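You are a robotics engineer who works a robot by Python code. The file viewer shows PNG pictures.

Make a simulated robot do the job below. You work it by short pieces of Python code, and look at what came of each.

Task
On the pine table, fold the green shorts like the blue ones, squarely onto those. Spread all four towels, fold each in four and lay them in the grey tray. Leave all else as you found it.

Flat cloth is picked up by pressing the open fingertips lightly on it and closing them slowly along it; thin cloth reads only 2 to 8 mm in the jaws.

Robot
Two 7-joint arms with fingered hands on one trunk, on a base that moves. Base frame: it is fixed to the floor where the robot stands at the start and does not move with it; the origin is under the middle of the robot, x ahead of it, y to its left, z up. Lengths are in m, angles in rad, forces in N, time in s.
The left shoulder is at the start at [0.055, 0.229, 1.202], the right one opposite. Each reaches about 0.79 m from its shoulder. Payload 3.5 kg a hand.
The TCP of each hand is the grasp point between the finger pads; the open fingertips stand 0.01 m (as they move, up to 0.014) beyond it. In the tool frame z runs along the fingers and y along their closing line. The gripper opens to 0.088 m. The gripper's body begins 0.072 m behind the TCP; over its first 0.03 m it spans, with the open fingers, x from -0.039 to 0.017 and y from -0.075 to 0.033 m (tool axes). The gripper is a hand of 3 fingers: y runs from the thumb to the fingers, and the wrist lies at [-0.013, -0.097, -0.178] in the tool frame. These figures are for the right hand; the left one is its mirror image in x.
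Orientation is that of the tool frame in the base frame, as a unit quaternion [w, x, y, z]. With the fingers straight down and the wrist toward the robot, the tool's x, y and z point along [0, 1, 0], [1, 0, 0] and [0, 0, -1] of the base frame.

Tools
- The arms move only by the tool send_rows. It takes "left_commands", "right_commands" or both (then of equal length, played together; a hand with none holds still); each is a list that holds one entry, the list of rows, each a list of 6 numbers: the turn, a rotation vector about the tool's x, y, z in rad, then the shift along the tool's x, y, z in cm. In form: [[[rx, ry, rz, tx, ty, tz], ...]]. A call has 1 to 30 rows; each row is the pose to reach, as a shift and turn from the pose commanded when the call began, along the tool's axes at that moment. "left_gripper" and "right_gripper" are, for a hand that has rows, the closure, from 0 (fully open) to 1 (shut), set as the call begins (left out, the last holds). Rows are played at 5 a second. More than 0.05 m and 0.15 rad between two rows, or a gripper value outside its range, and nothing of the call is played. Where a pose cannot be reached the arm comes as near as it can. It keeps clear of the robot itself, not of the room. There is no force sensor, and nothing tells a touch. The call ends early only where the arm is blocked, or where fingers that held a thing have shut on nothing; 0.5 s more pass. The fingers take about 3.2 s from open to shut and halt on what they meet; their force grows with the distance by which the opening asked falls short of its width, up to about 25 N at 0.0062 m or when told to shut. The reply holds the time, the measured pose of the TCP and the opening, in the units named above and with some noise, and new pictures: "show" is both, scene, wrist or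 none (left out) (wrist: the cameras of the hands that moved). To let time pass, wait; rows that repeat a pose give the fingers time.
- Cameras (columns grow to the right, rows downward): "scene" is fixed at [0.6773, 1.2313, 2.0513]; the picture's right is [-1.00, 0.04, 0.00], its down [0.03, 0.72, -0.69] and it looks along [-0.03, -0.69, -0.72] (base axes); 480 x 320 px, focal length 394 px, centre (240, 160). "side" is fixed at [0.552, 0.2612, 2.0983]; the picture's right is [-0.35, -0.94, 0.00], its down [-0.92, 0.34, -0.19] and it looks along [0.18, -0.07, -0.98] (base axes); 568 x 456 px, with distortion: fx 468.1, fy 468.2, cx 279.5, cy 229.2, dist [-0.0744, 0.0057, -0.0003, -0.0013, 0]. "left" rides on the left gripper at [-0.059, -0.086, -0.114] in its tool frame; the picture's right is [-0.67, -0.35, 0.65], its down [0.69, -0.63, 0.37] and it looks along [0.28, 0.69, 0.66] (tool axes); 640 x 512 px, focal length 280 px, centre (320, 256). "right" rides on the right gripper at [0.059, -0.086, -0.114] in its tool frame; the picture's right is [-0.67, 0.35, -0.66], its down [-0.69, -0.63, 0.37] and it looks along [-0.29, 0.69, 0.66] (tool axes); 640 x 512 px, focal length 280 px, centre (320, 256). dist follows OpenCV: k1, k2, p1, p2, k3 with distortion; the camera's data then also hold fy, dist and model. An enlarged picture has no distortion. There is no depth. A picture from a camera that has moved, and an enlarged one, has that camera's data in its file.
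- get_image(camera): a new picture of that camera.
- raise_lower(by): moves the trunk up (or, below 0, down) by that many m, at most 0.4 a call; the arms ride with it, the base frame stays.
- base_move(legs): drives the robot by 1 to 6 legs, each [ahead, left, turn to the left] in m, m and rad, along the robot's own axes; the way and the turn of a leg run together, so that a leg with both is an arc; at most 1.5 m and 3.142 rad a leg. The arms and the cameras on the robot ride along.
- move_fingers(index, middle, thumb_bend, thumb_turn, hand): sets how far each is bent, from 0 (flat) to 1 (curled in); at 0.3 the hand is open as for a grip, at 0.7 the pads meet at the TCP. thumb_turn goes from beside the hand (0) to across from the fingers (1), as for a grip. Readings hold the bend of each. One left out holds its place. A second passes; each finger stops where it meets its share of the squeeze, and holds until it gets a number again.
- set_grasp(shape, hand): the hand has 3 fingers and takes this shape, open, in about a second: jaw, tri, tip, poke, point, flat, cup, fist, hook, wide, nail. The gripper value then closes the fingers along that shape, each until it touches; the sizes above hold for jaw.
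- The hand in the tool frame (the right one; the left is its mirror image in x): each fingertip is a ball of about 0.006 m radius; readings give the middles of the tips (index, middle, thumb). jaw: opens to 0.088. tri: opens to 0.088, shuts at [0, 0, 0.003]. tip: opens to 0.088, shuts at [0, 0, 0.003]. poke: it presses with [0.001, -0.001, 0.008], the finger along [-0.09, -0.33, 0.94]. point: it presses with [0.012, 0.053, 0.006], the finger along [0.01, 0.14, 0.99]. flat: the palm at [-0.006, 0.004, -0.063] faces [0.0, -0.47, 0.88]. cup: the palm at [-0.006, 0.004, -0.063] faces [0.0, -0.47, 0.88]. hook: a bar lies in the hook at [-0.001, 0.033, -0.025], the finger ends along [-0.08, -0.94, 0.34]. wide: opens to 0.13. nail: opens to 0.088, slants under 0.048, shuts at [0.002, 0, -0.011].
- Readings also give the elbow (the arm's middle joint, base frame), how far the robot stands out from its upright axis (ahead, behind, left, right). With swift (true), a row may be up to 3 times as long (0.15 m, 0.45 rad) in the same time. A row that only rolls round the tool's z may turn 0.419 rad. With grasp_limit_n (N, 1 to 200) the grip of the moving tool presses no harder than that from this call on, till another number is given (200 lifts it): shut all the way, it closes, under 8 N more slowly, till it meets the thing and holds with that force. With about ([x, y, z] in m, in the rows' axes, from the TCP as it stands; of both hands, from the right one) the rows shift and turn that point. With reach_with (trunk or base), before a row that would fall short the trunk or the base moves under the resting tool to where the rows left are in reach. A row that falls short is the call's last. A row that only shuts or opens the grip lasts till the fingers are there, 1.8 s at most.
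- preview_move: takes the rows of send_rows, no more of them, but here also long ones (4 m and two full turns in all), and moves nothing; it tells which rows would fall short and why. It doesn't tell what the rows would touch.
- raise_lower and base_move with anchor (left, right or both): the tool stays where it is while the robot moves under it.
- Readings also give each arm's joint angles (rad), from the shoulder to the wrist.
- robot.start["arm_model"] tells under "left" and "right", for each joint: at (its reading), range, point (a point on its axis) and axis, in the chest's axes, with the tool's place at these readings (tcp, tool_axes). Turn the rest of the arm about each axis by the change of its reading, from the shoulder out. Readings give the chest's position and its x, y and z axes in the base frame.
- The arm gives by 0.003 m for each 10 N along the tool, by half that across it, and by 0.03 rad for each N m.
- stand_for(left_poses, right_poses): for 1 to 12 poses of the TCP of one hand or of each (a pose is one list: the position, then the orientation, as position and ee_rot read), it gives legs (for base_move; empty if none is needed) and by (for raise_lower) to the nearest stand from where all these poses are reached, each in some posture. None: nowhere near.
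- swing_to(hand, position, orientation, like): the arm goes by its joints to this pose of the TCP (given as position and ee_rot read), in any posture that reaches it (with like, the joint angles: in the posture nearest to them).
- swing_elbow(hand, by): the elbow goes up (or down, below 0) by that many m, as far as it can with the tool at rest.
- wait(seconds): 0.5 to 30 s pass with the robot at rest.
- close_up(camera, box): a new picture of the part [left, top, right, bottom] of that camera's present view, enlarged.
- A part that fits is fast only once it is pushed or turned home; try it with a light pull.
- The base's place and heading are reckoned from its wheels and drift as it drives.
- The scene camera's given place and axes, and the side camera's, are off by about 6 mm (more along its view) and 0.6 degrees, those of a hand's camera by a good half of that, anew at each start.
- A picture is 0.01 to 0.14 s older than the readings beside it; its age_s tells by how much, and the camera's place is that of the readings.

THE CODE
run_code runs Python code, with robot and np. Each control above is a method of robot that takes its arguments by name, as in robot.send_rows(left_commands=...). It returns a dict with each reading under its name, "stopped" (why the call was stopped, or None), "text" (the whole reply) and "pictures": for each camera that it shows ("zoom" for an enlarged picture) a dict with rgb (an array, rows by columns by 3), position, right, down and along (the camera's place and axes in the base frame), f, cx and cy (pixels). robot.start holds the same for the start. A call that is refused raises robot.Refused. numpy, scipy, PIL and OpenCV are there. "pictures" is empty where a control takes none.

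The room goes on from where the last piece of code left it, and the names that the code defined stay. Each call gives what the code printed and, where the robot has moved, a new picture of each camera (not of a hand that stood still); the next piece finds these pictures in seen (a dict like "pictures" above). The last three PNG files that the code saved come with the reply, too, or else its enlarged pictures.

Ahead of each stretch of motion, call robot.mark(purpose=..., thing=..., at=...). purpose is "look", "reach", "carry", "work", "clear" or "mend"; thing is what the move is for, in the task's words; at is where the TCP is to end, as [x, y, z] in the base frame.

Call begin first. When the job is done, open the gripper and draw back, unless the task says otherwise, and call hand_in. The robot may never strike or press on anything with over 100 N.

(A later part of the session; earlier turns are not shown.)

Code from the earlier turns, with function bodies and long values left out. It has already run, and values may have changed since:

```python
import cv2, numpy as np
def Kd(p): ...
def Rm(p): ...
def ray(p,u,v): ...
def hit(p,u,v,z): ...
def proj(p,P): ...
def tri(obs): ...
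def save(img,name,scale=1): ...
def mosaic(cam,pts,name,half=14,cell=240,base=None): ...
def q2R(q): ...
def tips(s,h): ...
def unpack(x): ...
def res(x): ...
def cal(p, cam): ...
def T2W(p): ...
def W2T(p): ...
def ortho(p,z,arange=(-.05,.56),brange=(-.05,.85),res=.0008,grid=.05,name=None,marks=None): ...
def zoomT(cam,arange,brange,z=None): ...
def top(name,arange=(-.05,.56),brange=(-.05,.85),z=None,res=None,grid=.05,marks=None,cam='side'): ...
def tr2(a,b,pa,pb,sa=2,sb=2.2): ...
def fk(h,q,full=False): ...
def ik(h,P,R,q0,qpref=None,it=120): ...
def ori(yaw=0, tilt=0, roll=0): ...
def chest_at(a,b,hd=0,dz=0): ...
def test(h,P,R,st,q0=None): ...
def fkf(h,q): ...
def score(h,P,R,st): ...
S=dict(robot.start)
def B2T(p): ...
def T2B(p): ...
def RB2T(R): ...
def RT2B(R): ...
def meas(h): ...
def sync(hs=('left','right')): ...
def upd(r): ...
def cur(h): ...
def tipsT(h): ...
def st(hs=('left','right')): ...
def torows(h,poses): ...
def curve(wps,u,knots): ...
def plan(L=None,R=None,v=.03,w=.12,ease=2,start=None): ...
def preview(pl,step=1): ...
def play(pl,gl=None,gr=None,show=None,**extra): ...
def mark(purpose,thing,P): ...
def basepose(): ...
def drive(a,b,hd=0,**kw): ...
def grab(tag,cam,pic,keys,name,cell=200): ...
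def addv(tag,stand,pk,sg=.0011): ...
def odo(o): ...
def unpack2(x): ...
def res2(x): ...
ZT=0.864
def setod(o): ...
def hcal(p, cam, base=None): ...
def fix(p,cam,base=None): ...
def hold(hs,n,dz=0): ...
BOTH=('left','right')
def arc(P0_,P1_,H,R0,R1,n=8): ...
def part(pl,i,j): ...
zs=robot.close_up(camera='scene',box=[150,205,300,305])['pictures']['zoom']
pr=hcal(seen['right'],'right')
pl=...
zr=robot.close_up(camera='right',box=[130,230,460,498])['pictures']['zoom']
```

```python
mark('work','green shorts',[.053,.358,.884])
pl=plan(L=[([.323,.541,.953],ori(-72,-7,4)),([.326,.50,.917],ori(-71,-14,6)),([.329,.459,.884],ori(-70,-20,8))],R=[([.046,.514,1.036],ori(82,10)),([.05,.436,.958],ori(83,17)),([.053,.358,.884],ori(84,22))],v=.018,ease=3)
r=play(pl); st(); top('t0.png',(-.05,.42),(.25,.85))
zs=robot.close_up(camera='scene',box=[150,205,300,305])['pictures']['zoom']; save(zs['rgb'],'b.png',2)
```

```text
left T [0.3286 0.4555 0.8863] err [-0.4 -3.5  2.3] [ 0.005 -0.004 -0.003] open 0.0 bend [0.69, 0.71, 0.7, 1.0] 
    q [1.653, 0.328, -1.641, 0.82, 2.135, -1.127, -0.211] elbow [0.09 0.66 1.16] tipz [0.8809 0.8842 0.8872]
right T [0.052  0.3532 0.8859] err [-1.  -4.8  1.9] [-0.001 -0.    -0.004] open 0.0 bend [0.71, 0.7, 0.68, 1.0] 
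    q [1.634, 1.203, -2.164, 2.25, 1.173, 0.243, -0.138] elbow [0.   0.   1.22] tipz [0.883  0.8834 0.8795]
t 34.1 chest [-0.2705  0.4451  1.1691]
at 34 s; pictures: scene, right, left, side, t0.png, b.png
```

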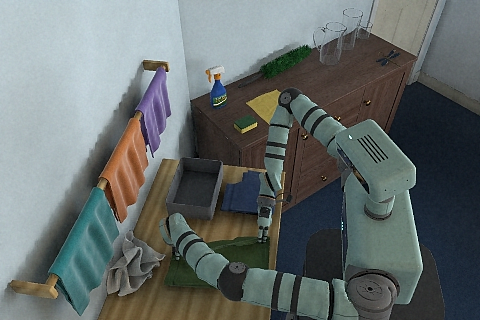

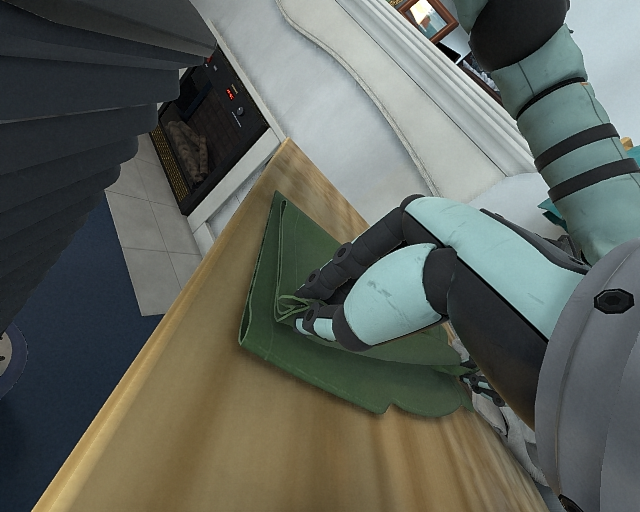

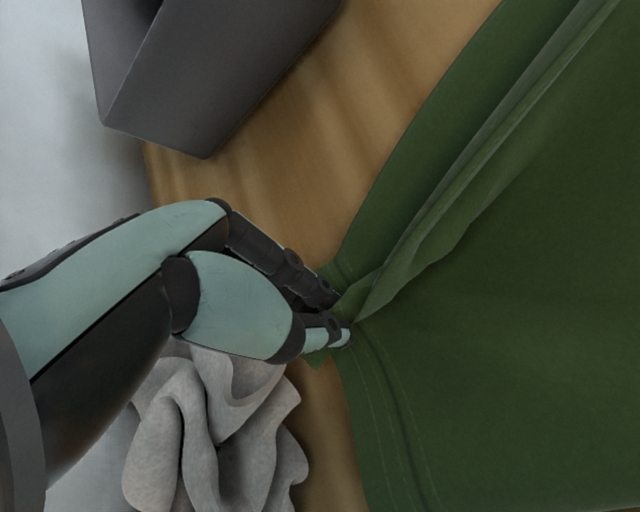

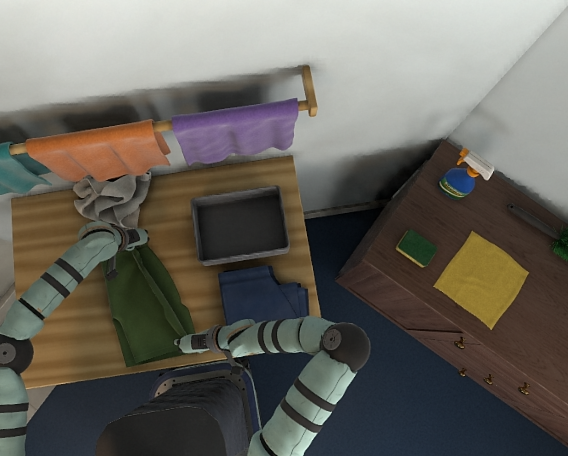

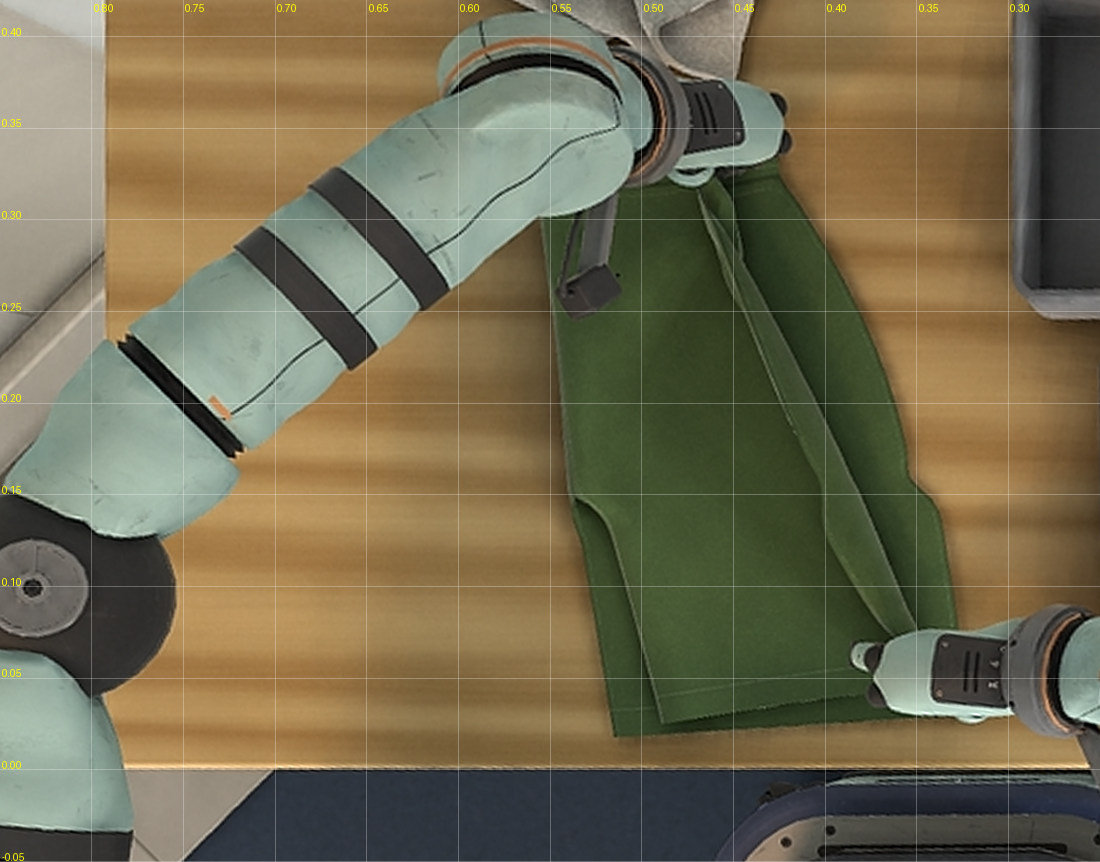

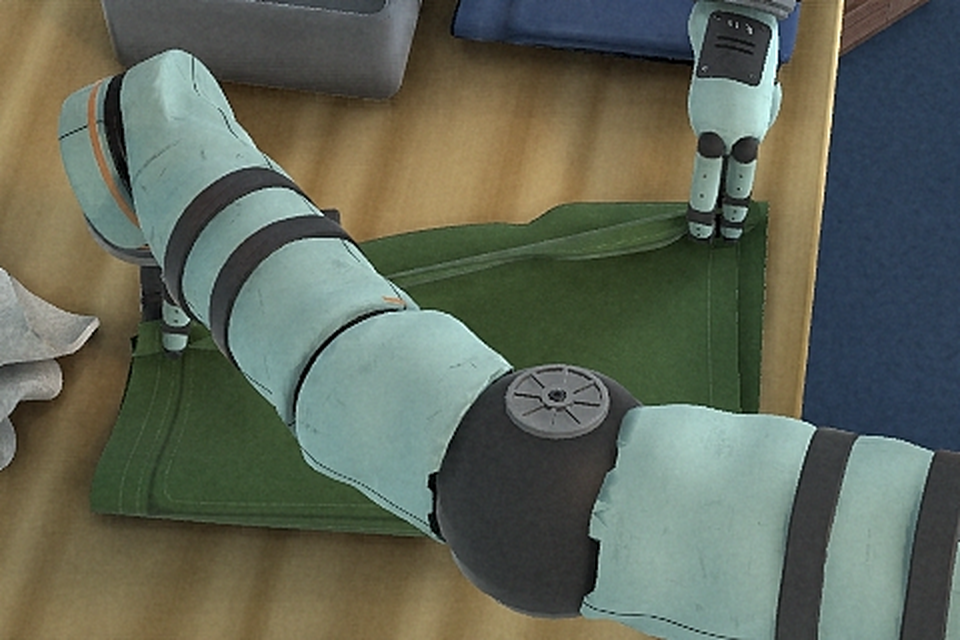

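```python
mark('mend','green shorts',[.045,.372,.884])
pl=plan(L=[([.325,.505,.93],ori(-71,-12,6)),([.322,.565,.963],ori(-72,-5,4))],R=[([.048,.45,.99],ori(83,15)),([.043,.562,1.055],ori(82,8))],v=.035,ease=2)
p2=plan(L=[([.323,.549,.952],ori(-72,-8,4)),([.325,.508,.917],ori(-71,-16,6)),([.327,.465,.885],ori(-70,-24,8))],R=[([.043,.541,1.035],ori(82,10)),([.044,.464,.957],ori(83,19)),([.045,.376,.885],ori(84,27))],v=.018,ease=3,start={h:x[-1] for h,x in pl.items()})
def cat(*ps): return {h:sum([p[h] for p in ps],[]) for h in ps[0]}
r=play(cat(pl,p2)); st(); top('t0.png',(-.05,.42),(.25,.85))
```

```text
left T [0.3261 0.4614 0.8877] err [-0.9 -3.6  2.7] [ 0.002 -0.002 -0.   ] open 0.0 bend [0.69, 0.71, 0.7, 1.0] 
    q [1.663, 0.295, -1.649, 0.768, 2.155, -1.211, -0.192] elbow [0.09 0.64 1.16] tipz [0.8822 0.8854 0.8894]
right T [0.0434 0.3718 0.8872] err [-1.6 -4.2  2.2] [-0.002  0.001  0.002] open 0.0 bend [0.71, 0.7, 0.68, 1.0] 
    q [1.326, 1.243, -1.836, 2.257, 0.822, 0.134, 0.176] elbow [-0.02 -0.02  1.17] tipz [0.8844 0.8852 0.8802]
t 39.7 chest [-0.2708  0.4449  1.1696]
at 40 s; pictures: scene, right, left, side, t0.png
```

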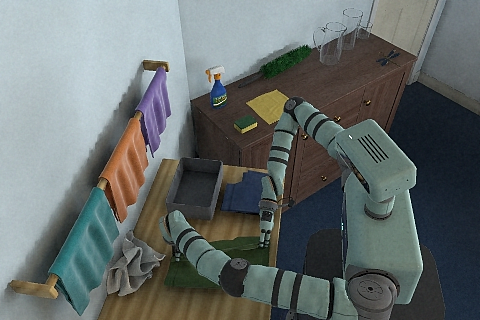

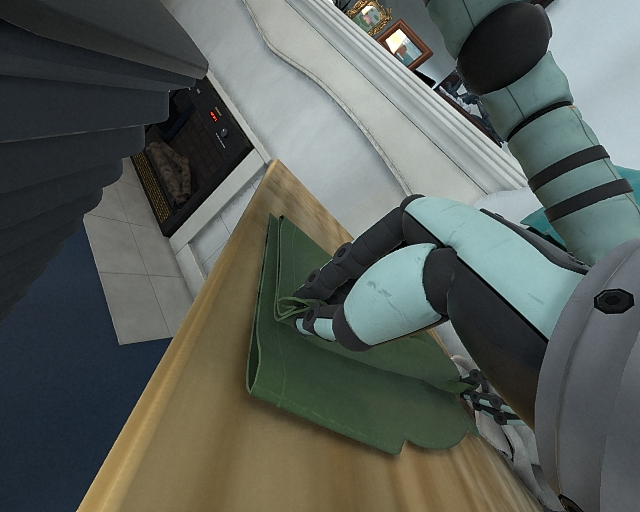

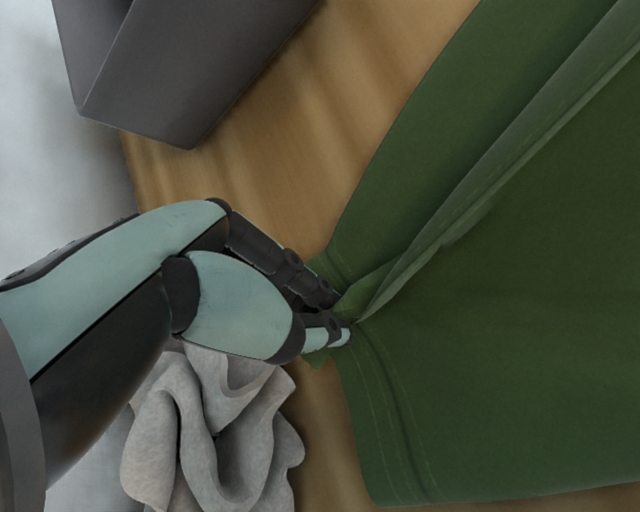

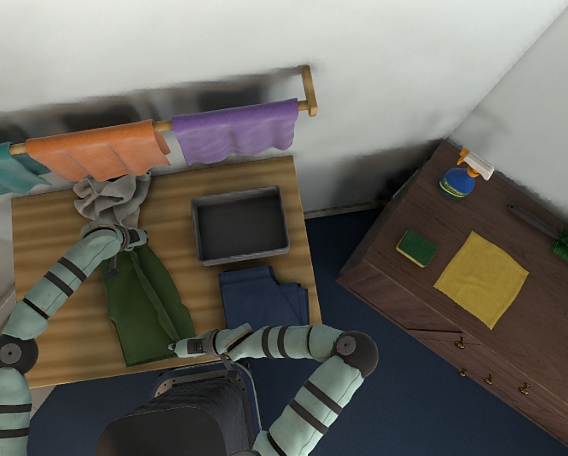

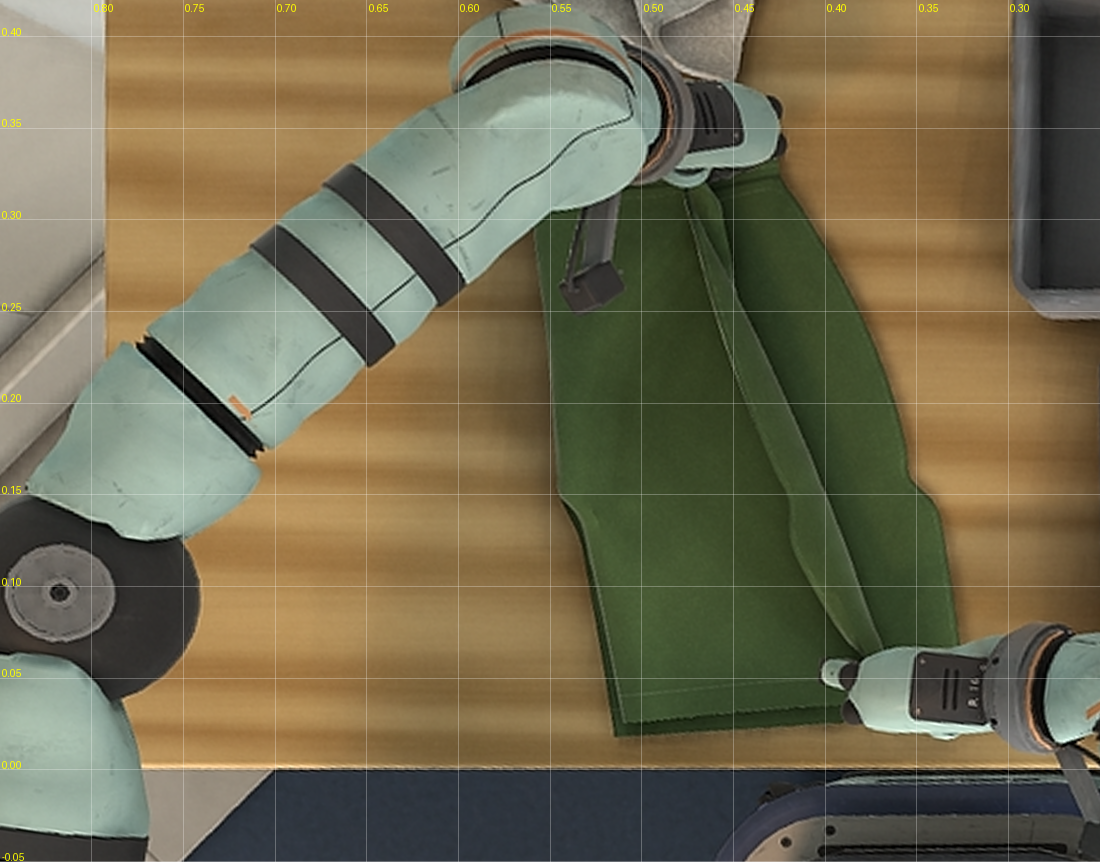

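```python
mark('clear','green shorts',[.05,.325,.94])
def lin(h,pts):
    # pts: list of (dP, R or None) one per row, relative to present command
    P,R=cur(h); return [(P+np.array(d,float),R if r_ is None else r_) for d,r_ in pts]
db=[0,0,-.002,-.007,-.014,-.023,-.033,-.043,-.051,-.056,-.058]
dz=[.001,.002,.004,.006,.008,.010,.012,.016,.025,.04,.055]
pl={'left':lin('left',[([-.001*i,.8*b,z],None) for i,(b,z) in enumerate(zip(db,dz))]),'right':lin('right',[([0,b,z],None) for b,z in zip(db,dz)])}
r=play(pl,gl=.55,gr=.55); st(); top('t0.png',(-.05,.42),(.25,.85))
```

```text
left T [0.3158 0.4176 0.9415] err [-1.2 -1.   1.5] [ 0.003 -0.004 -0.001] open 0.0401 bend [0.52, 0.52, 0.53, 1.0] 
    q [1.778, 0.234, -1.644, 0.744, 2.241, -1.306, -0.103] elbow [0.08 0.62 1.2 ] tipz [0.9286 0.9294 0.9509]
right T [0.0427 0.316  0.9412] err [-2.3 -2.   1.2] [-0.     0.003  0.002] open 0.038 bend [0.51, 0.52, 0.54, 1.0] 
    q [1.768, 1.443, -2.255, 2.328, 0.524, 0.389, 0.412] elbow [-0.06 -0.04  1.26] tipz [0.9493 0.95   0.9266]
t 43.0 chest [-0.2709  0.4449  1.1697]
at 43 s; pictures: scene, right, left, side, t0.png
```

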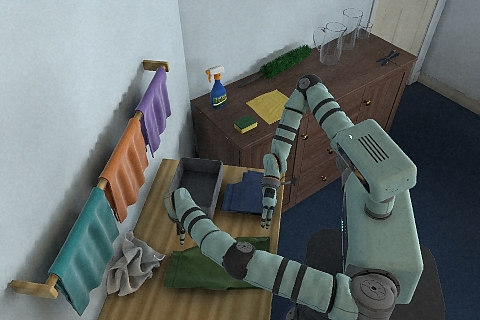

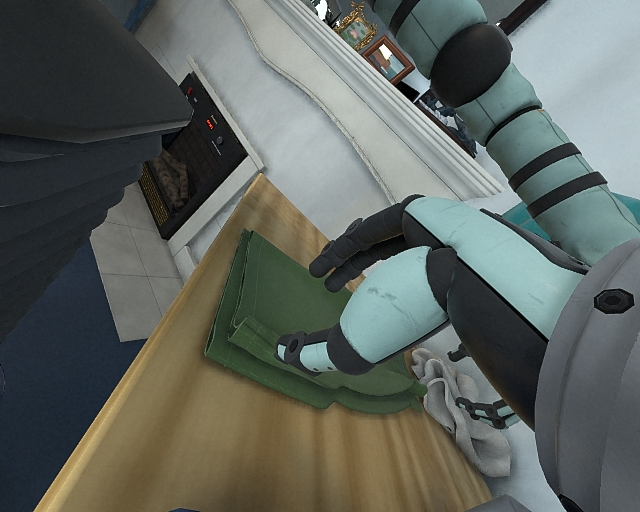

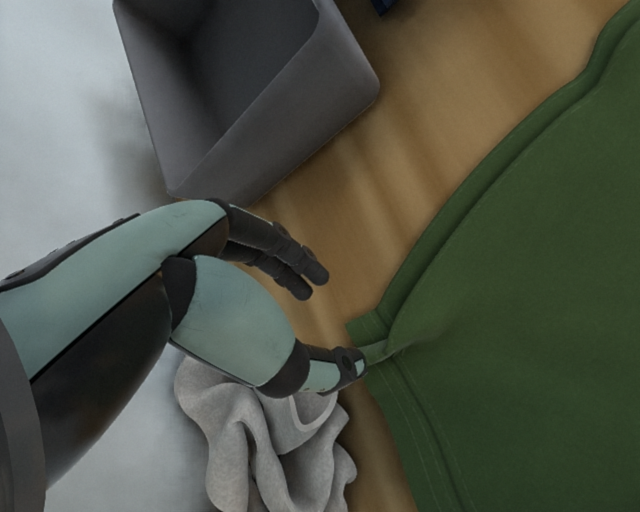

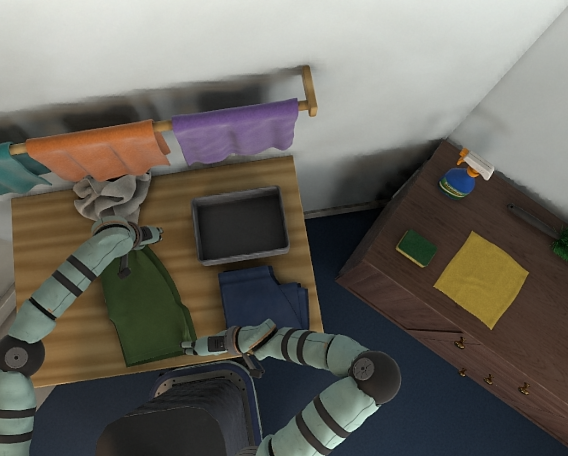

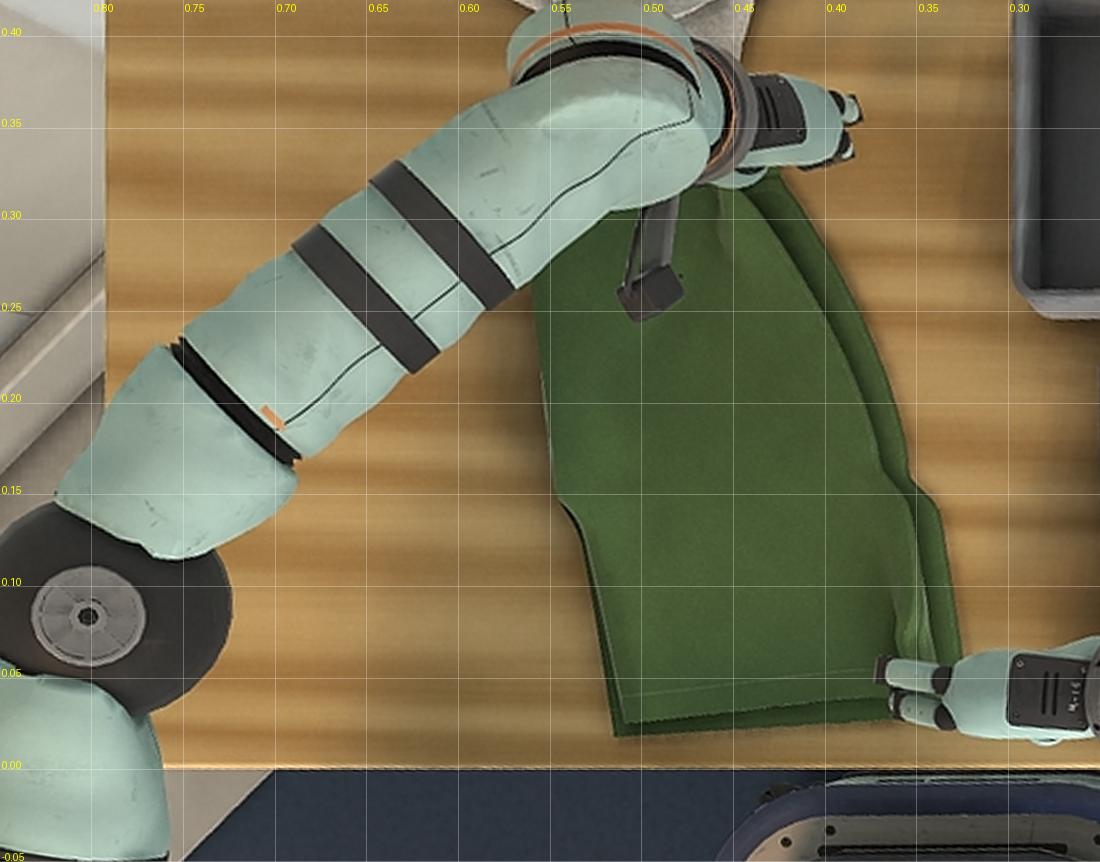

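```python
a=robot.close_up(camera='right',box=[190,290,350,418])['pictures']['zoom']['rgb']; b=robot.close_up(camera='left',box=[310,290,470,418])['pictures']['zoom']['rgb']
save(np.hstack([b,a]),'h.png')
a=robot.close_up(camera='right',box=[350,340,457,425])['pictures']['zoom']['rgb']; save(a,'a.png')
zs=robot.close_up(camera='scene',box=[155,220,285,305])['pictures']['zoom']; save(zs['rgb'],'b.png',2)
```

```text
at 43 s; pictures: h.png, a.png, b.png
```

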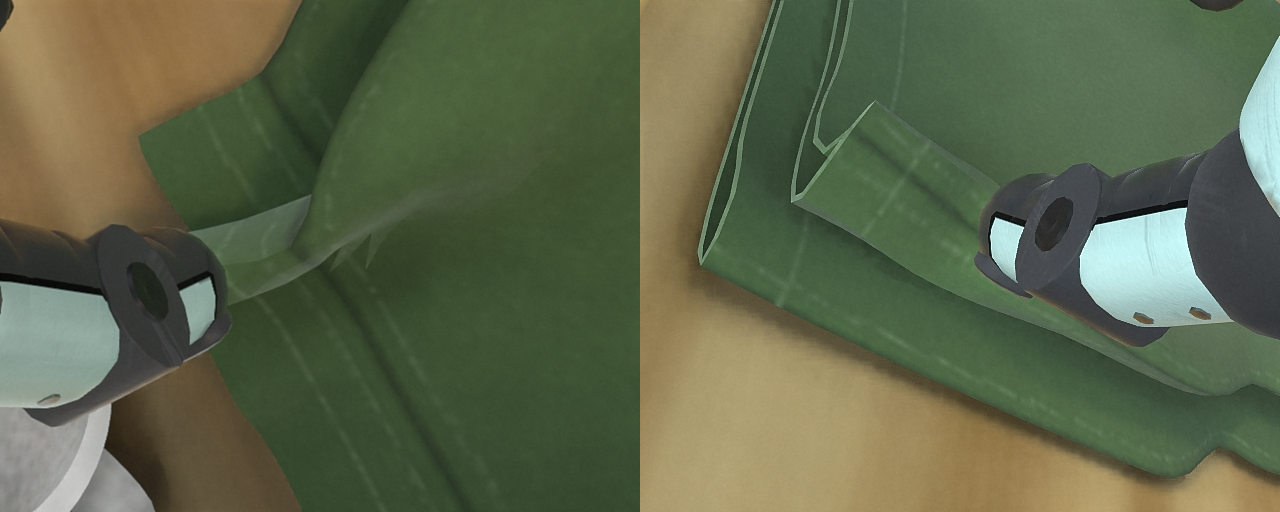

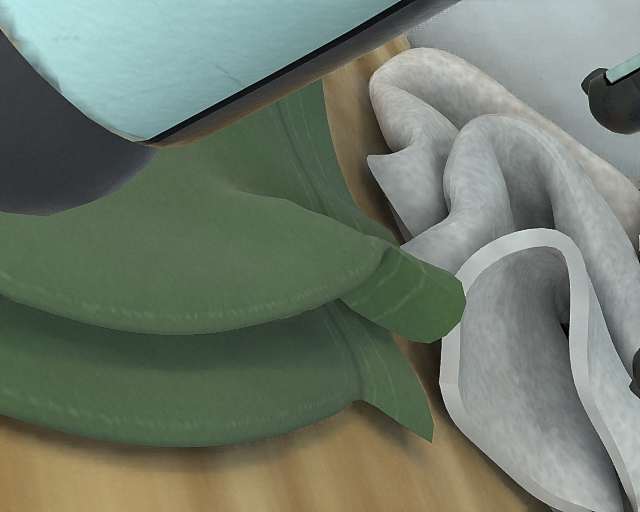

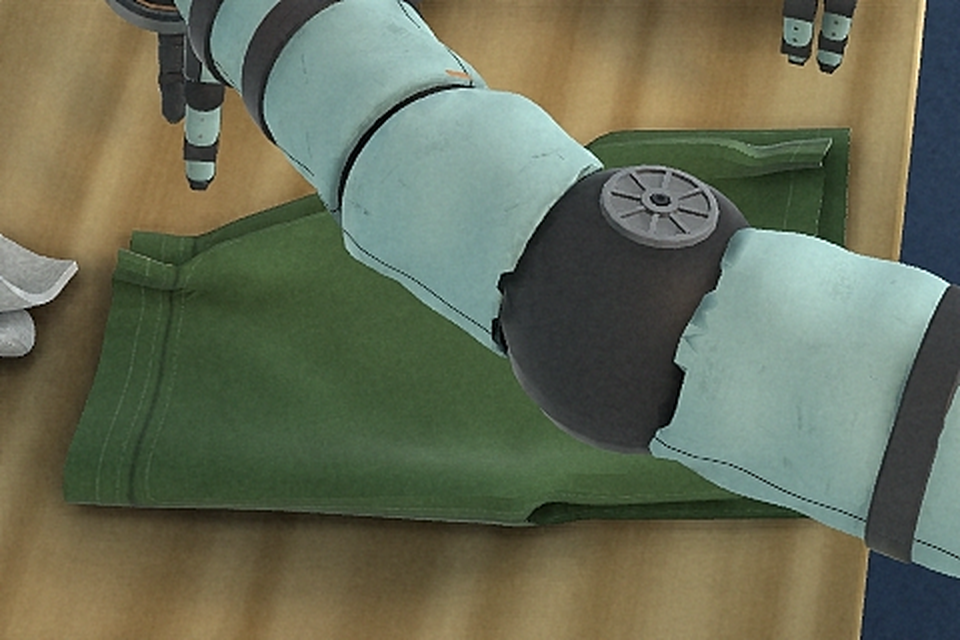

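```python
pl=plan(L=[([.24,.49,.975],ori(-45,-10,4)),([.149,.510,.93],ori(-20))],R=[([.10,.35,.975],ori(52,10)),([.156,.393,.93],ori(20))],v=.03,w=.12,ease=2)
print(len(pl['left'])); r=robot.preview_move(**{h+'_commands':[torows(h,x)] for h,x in pl.items()}); print(r['text'][:600])
if 'every row is in reach' in r['text']:
    mark('reach','green shorts',[.149,.51,.93])
    r=play(pl,gl=.45,gr=.45); st(); top('t0.png',(-.05,.42),(.25,.85))
```

```text
12
every row is in reach
left fingertips at the last pose, as now bent (base frame): [[0.719, 0.617, 0.929], [0.727, 0.629, 0.929], [0.676, 0.648, 0.93]]
right fingertips at the last pose, as now bent (base frame): [[0.709, 0.526, 0.928], [0.711, 0.512, 0.929], [0.658, 0.513, 0.929]]
left T [0.1484 0.5089 0.9314] err [-0.6 -1.1  1.4] [ 0.007 -0.005  0.001] open 0.047 bend [0.48, 0.48, 0.5, 1.0] 
    q [1.911, 0.864, -1.944, 2.234, 1.045, -1.133, 2.112] elbow [0.05 0.79 1.28] tipz [0.9283 0.9283 0.9293]
right T [0.1545 0.391  0.9311] err [-1.5 -2.   1.1] [ 0.     0.004 -0.004] open 0.0474 bend [0.48, 0.48, 0.49, 1.0] 
    q [1.571, 0.904, -1.564, 2.208, 1.162, -1.393, 1.929] elbow [0.06 0.07 1.2 ] tipz [0.9269 0.9277 0.9282]
t 46.6 chest [-0.271   0.4462  1.1702]
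at 47 s; pictures: scene, right, left, side, t0.png
```

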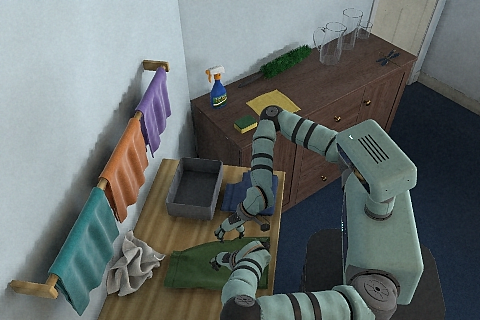

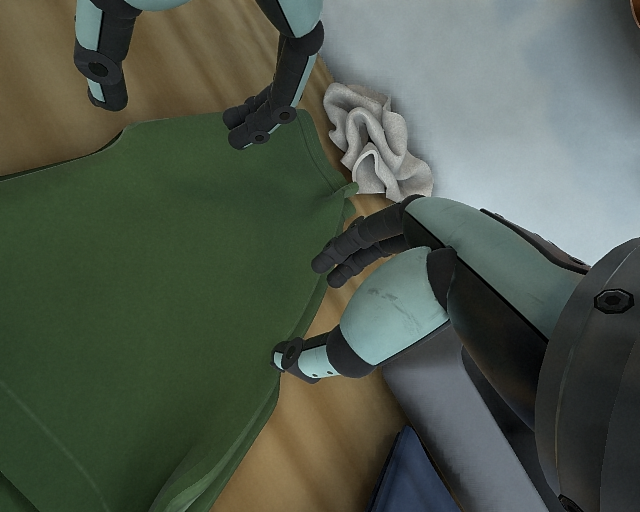

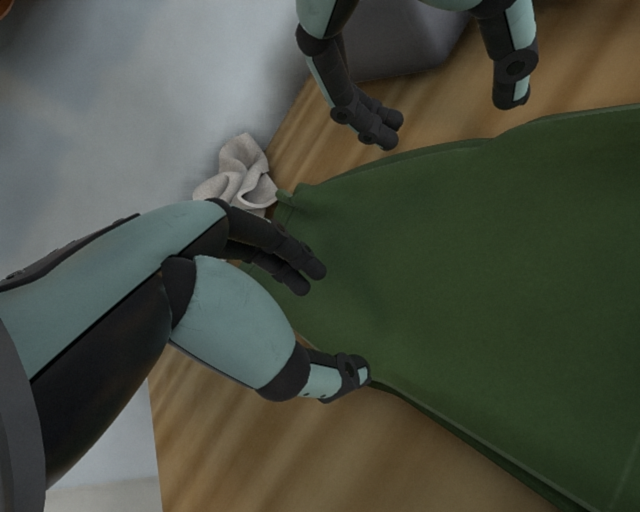

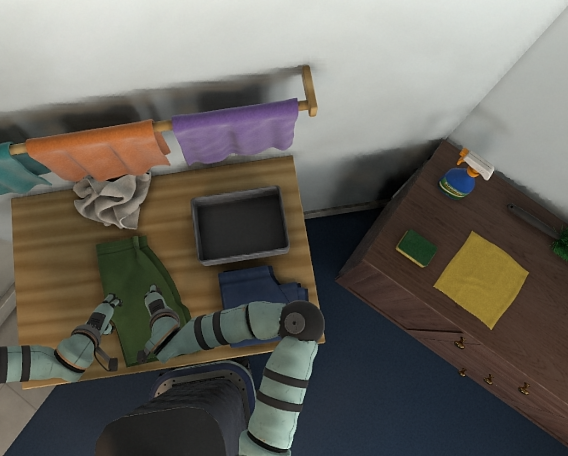

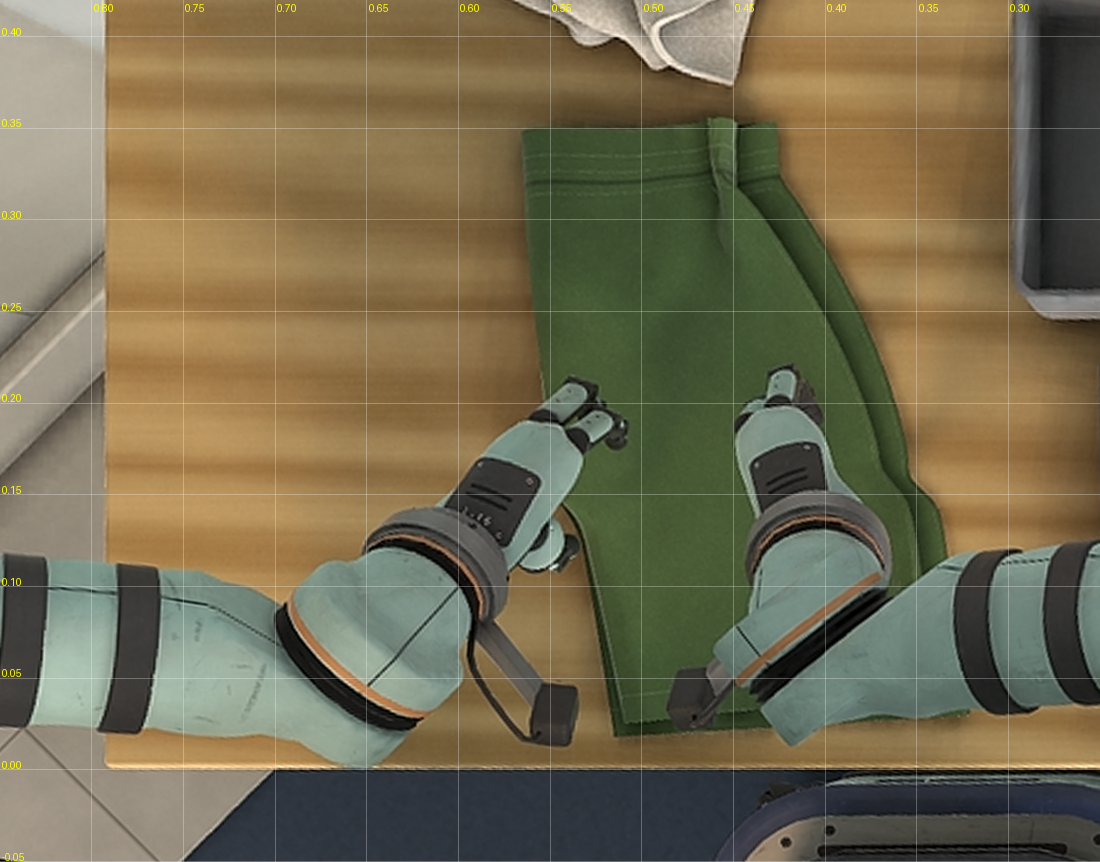

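```python
mark('reach','green shorts',[.150,.508,.87])
pl=plan(L=[([.150,.508,.895],ori(-13)),([.150,.508,.870],ori(-13))],R=[([.159,.388,.895],ori(19)),([.159,.388,.870],ori(19))],v=.014,ease=2)
r=play(pl); st()
r=play(hold(BOTH,9),gl=1,gr=1,grasp_limit_n=9); st(); print(S['left_fingertips'],S['right_fingertips'])
a=robot.close_up(camera='right',box=[200,200,440,392])['pictures']['zoom']['rgb']; b=robot.close_up(camera='left',box=[220,200,460,392])['pictures']['zoom']['rgb']
save(np.hstack([b,a]),'h.png');top('t0.png',(-.05,.42),(.25,.85))
```

```text
left T [0.1488 0.5074 0.8733] err [-1.2 -0.6  3.3] [ 0.004 -0.002 -0.   ] open 0.0471 bend [0.48, 0.48, 0.5, 1.0] 
    q [1.761, 0.749, -1.958, 2.15, 0.967, -1.264, 2.311] elbow [0.07 0.77 1.23] tipz [0.8702 0.8702 0.8713]
right T [0.1574 0.3862 0.8735] err [-1.6 -1.8  3.5] [ 0.003 -0.006 -0.   ] open 0.0476 bend [0.48, 0.48, 0.49, 1.0] 
    q [1.445, 0.853, -1.621, 2.136, 0.97, -1.351, 1.955] elbow [0.06 0.07 1.15] tipz [0.8696 0.8704 0.8703]
t 48.4 chest [-0.272   0.4465  1.1692]
left T [0.1485 0.5067 0.874 ] err [-1.5 -1.3  4. ] [ 0.006 -0.    -0.   ] open 0.0 bend [0.68, 0.71, 0.66, 1.0] 
    q [1.763, 0.749, -1.957, 2.15, 0.969, -1.262, 2.309] elbow [0.07 0.77 1.23] tipz [0.8699 0.871  0.8707]
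right T [0.1576 0.3868 0.8749] err [-1.4 -1.2  4.9] [ 0.003 -0.006  0.001] open 0.0032 bend [0.69, 0.68, 0.65, 1.0] 
    q [1.449, 0.853, -1.62, 2.136, 0.974, -1.347, 1.951] elbow [0.06 0.07 1.16] tipz [0.8712 0.8706 0.8724]
t 52.7 chest [-0.2725  0.4464  1.1692]
[[-0.0055, 0.0038, 0.0041], [0.0093, 0.0029, 0.003], [0.0007, -0.0119, 0.0033]] [[0.0054, 0.0057, 0.0037], [-0.0104, 0.0072, 0.0043], [-0.0008, -0.0144, 0.0024]]
at 53 s; pictures: scene, right, left, side, h.png, t0.png
```

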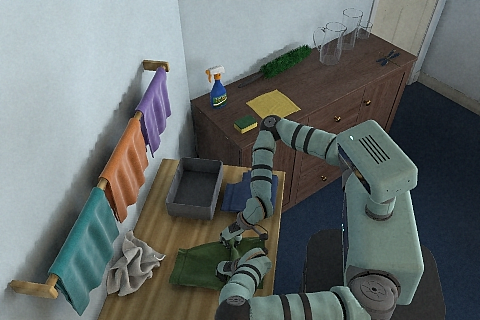

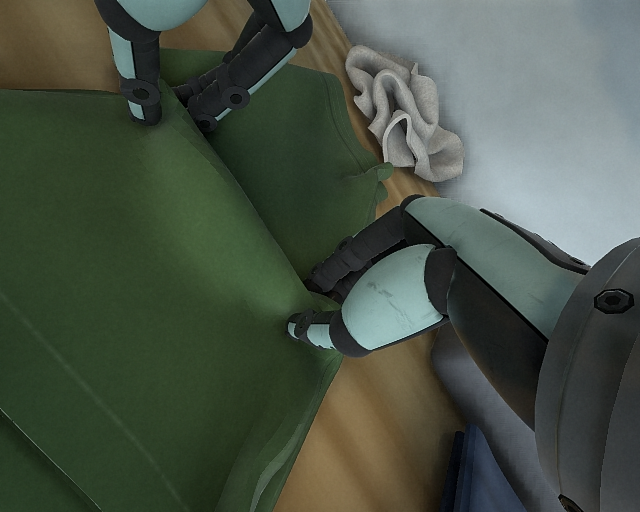

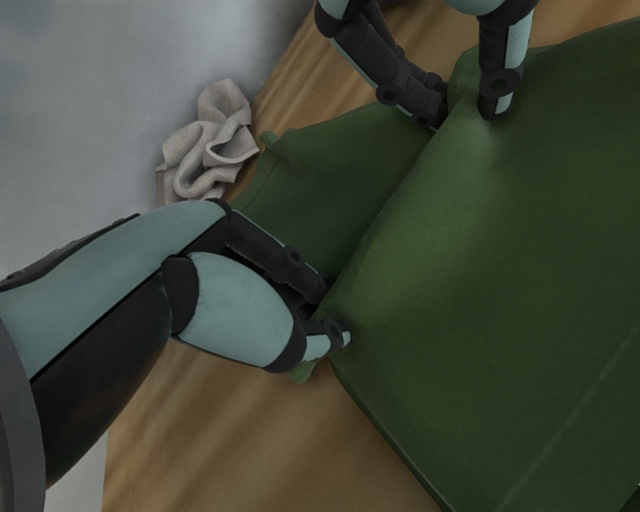

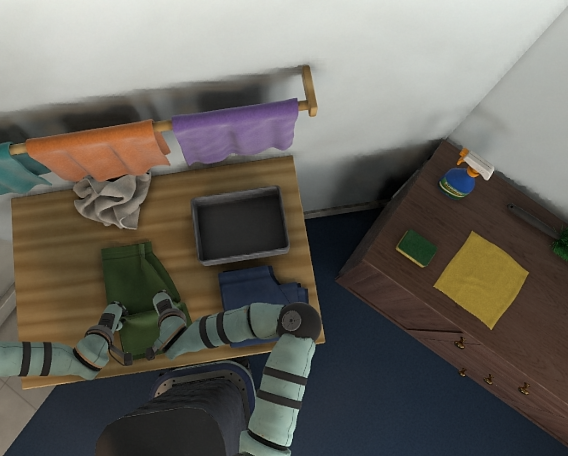

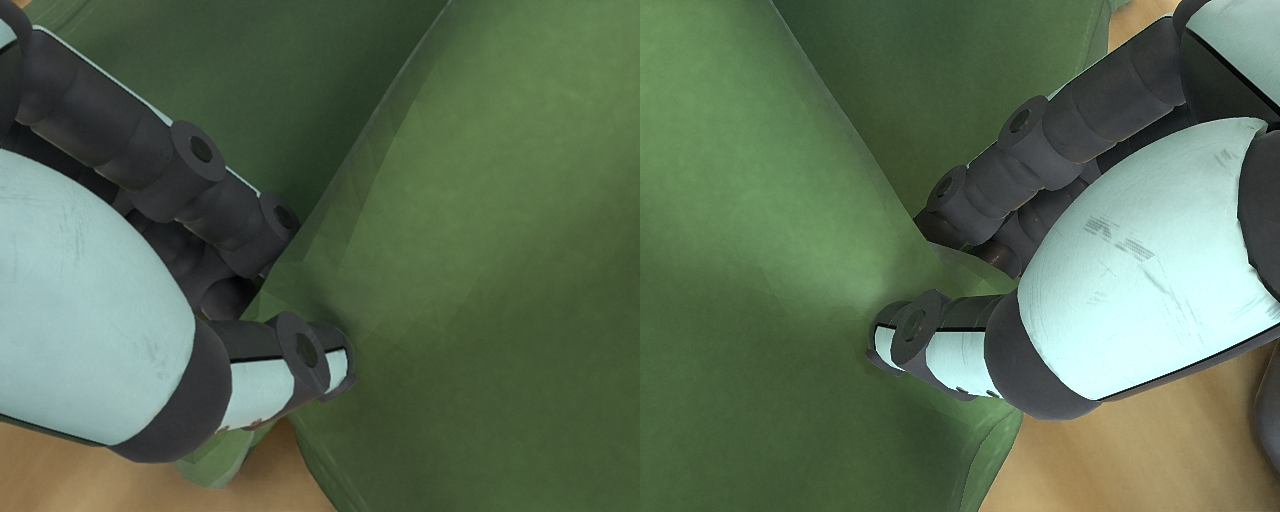

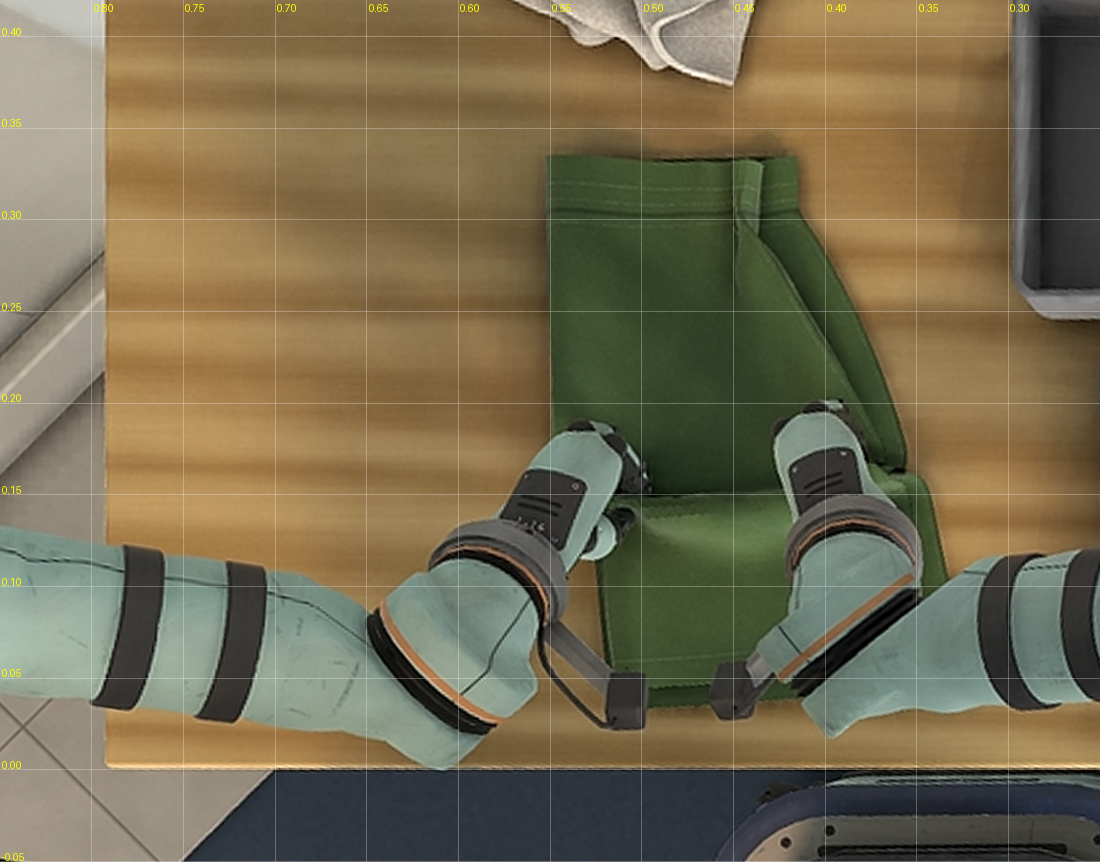

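```python
for h,P,R in [('left',[.215,.203,1.09],ori(-13)),('right',[.224,.083,1.09],ori(19)),('left',[.037,.203,.905],ori(-13,25)),('right',[.046,.083,.905],ori(19,25))]:
    e,m,q,el=score(h,P,R,(-.36,.19,0,0)); print(h,P,round(e,3),round(m,2),np.round(q,2),np.round(el,2))
mark('carry','green shorts',[.17,.508,1.115])
pl=plan(L=[([.155,.508,.93],ori(-13)),([.17,.508,1.115],ori(-13))],R=[([.164,.388,.93],ori(19)),([.179,.388,1.115],ori(19))],v=.022,ease=3)
r=play(pl); st()
zs=robot.close_up(camera='scene',box=[150,160,330,290])['pictures']['zoom']; save(zs['rgb'],'b.png',2)
```

```text
left [0.215, 0.203, 1.09] 0.0 0.98 [ 1.81  0.71 -1.32  1.53  1.67 -1.49  1.49] [-0.01  0.49  1.25]
right [0.224, 0.083, 1.09] 0.0 0.88 [ 1.68  0.97 -1.23  1.63  1.71 -1.38  1.16] [-0.03 -0.19  1.24]
left [0.037, 0.203, 0.905] 0.0 0.21 [ 0.88  0.56 -1.28  2.3   0.48 -2.02  2.05] [-0.08  0.53  0.99]
right [0.046, 0.083, 0.905] 0.0 0.06 [ 0.8   1.03 -1.23  2.46  0.3  -1.49  1.85] [-0.13 -0.27  1.05]
left T [0.1686 0.506  1.1169] err [-1.4 -2.   1.9] [ 0.006  0.003 -0.   ] open 0.0 bend [0.69, 0.71, 0.67, 1.0] 
    q [2.316, 1.025, -1.798, 2.121, 1.785, -1.203, 1.754] elbow [-0.01  0.8   1.38] tipz [1.1128 1.1139 1.1137]
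right T [0.177  0.3859 1.1166] err [-2.  -2.1  1.6] [ 0.003 -0.002 -0.   ] open 0.0021 bend [0.68, 0.69, 0.66, 1.0] 
    q [1.962, 1.068, -1.4, 2.105, 1.778, -1.442, 1.656] elbow [0.02 0.06 1.31] tipz [1.1121 1.1122 1.1133]
t 56.1 chest [-0.2714  0.4462  1.1704]
at 56 s; pictures: scene, right, left, side, b.png
```

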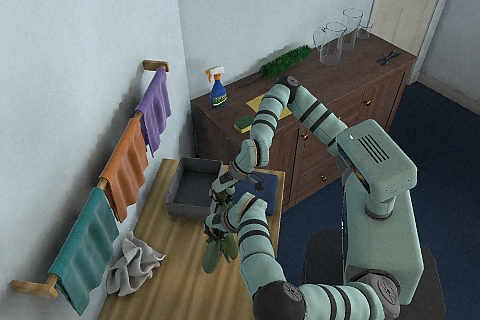

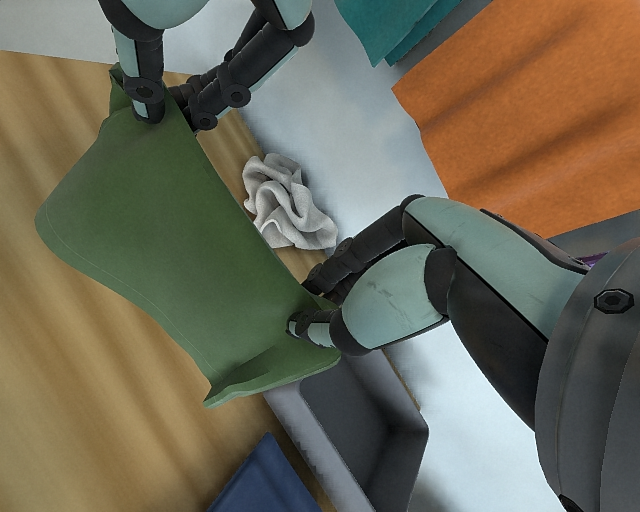

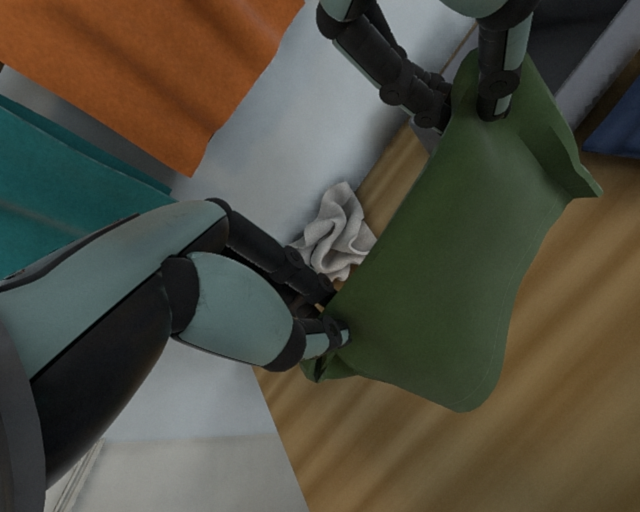

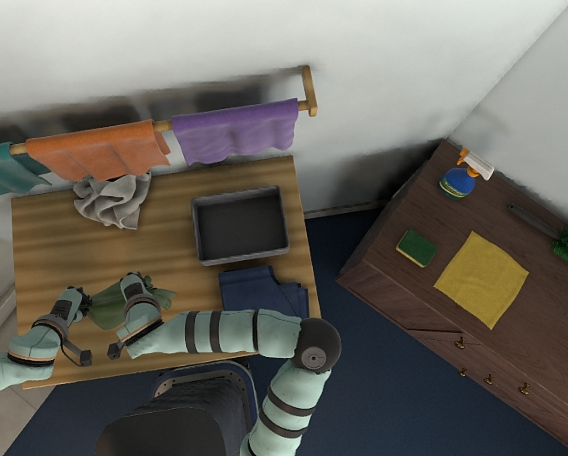

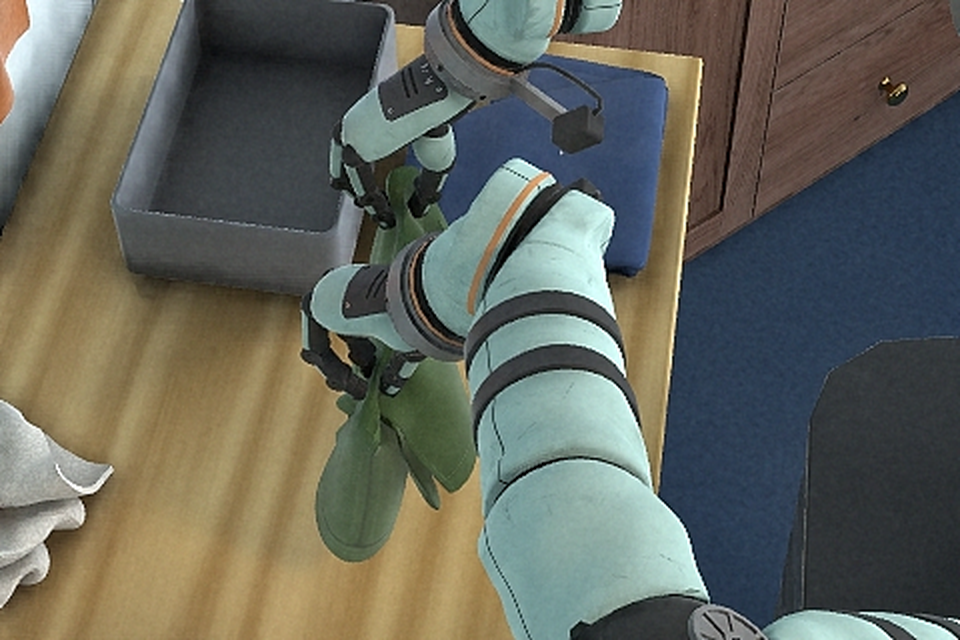

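```python
mark('carry','green shorts',[.08,.25,1.115])
r=drive(-.37,.19); st()
```

```text
base [-0.3691  0.1933  0.0061]
left T [0.0798 0.2536 1.117 ] err [0. 0. 0.] [0. 0. 0.] open 0.0 bend [0.69, 0.71, 0.67, 1.0] 
    q [2.316, 1.026, -1.798, 2.122, 1.785, -1.203, 1.754] elbow [-0.1   0.55  1.38] tipz [1.1129 1.1141 1.1138]
right T [0.0892 0.1333 1.1169] err [0. 0. 0.] [0. 0. 0.] open 0.0021 bend [0.68, 0.69, 0.66, 1.0] 
    q [1.963, 1.065, -1.401, 2.1, 1.784, -1.443, 1.653] elbow [-0.07 -0.19  1.31] tipz [1.1124 1.1125 1.1136]
t 58.9 chest [-0.3601  0.1917  1.1704]
at 59 s; pictures: scene, right, left, side
```

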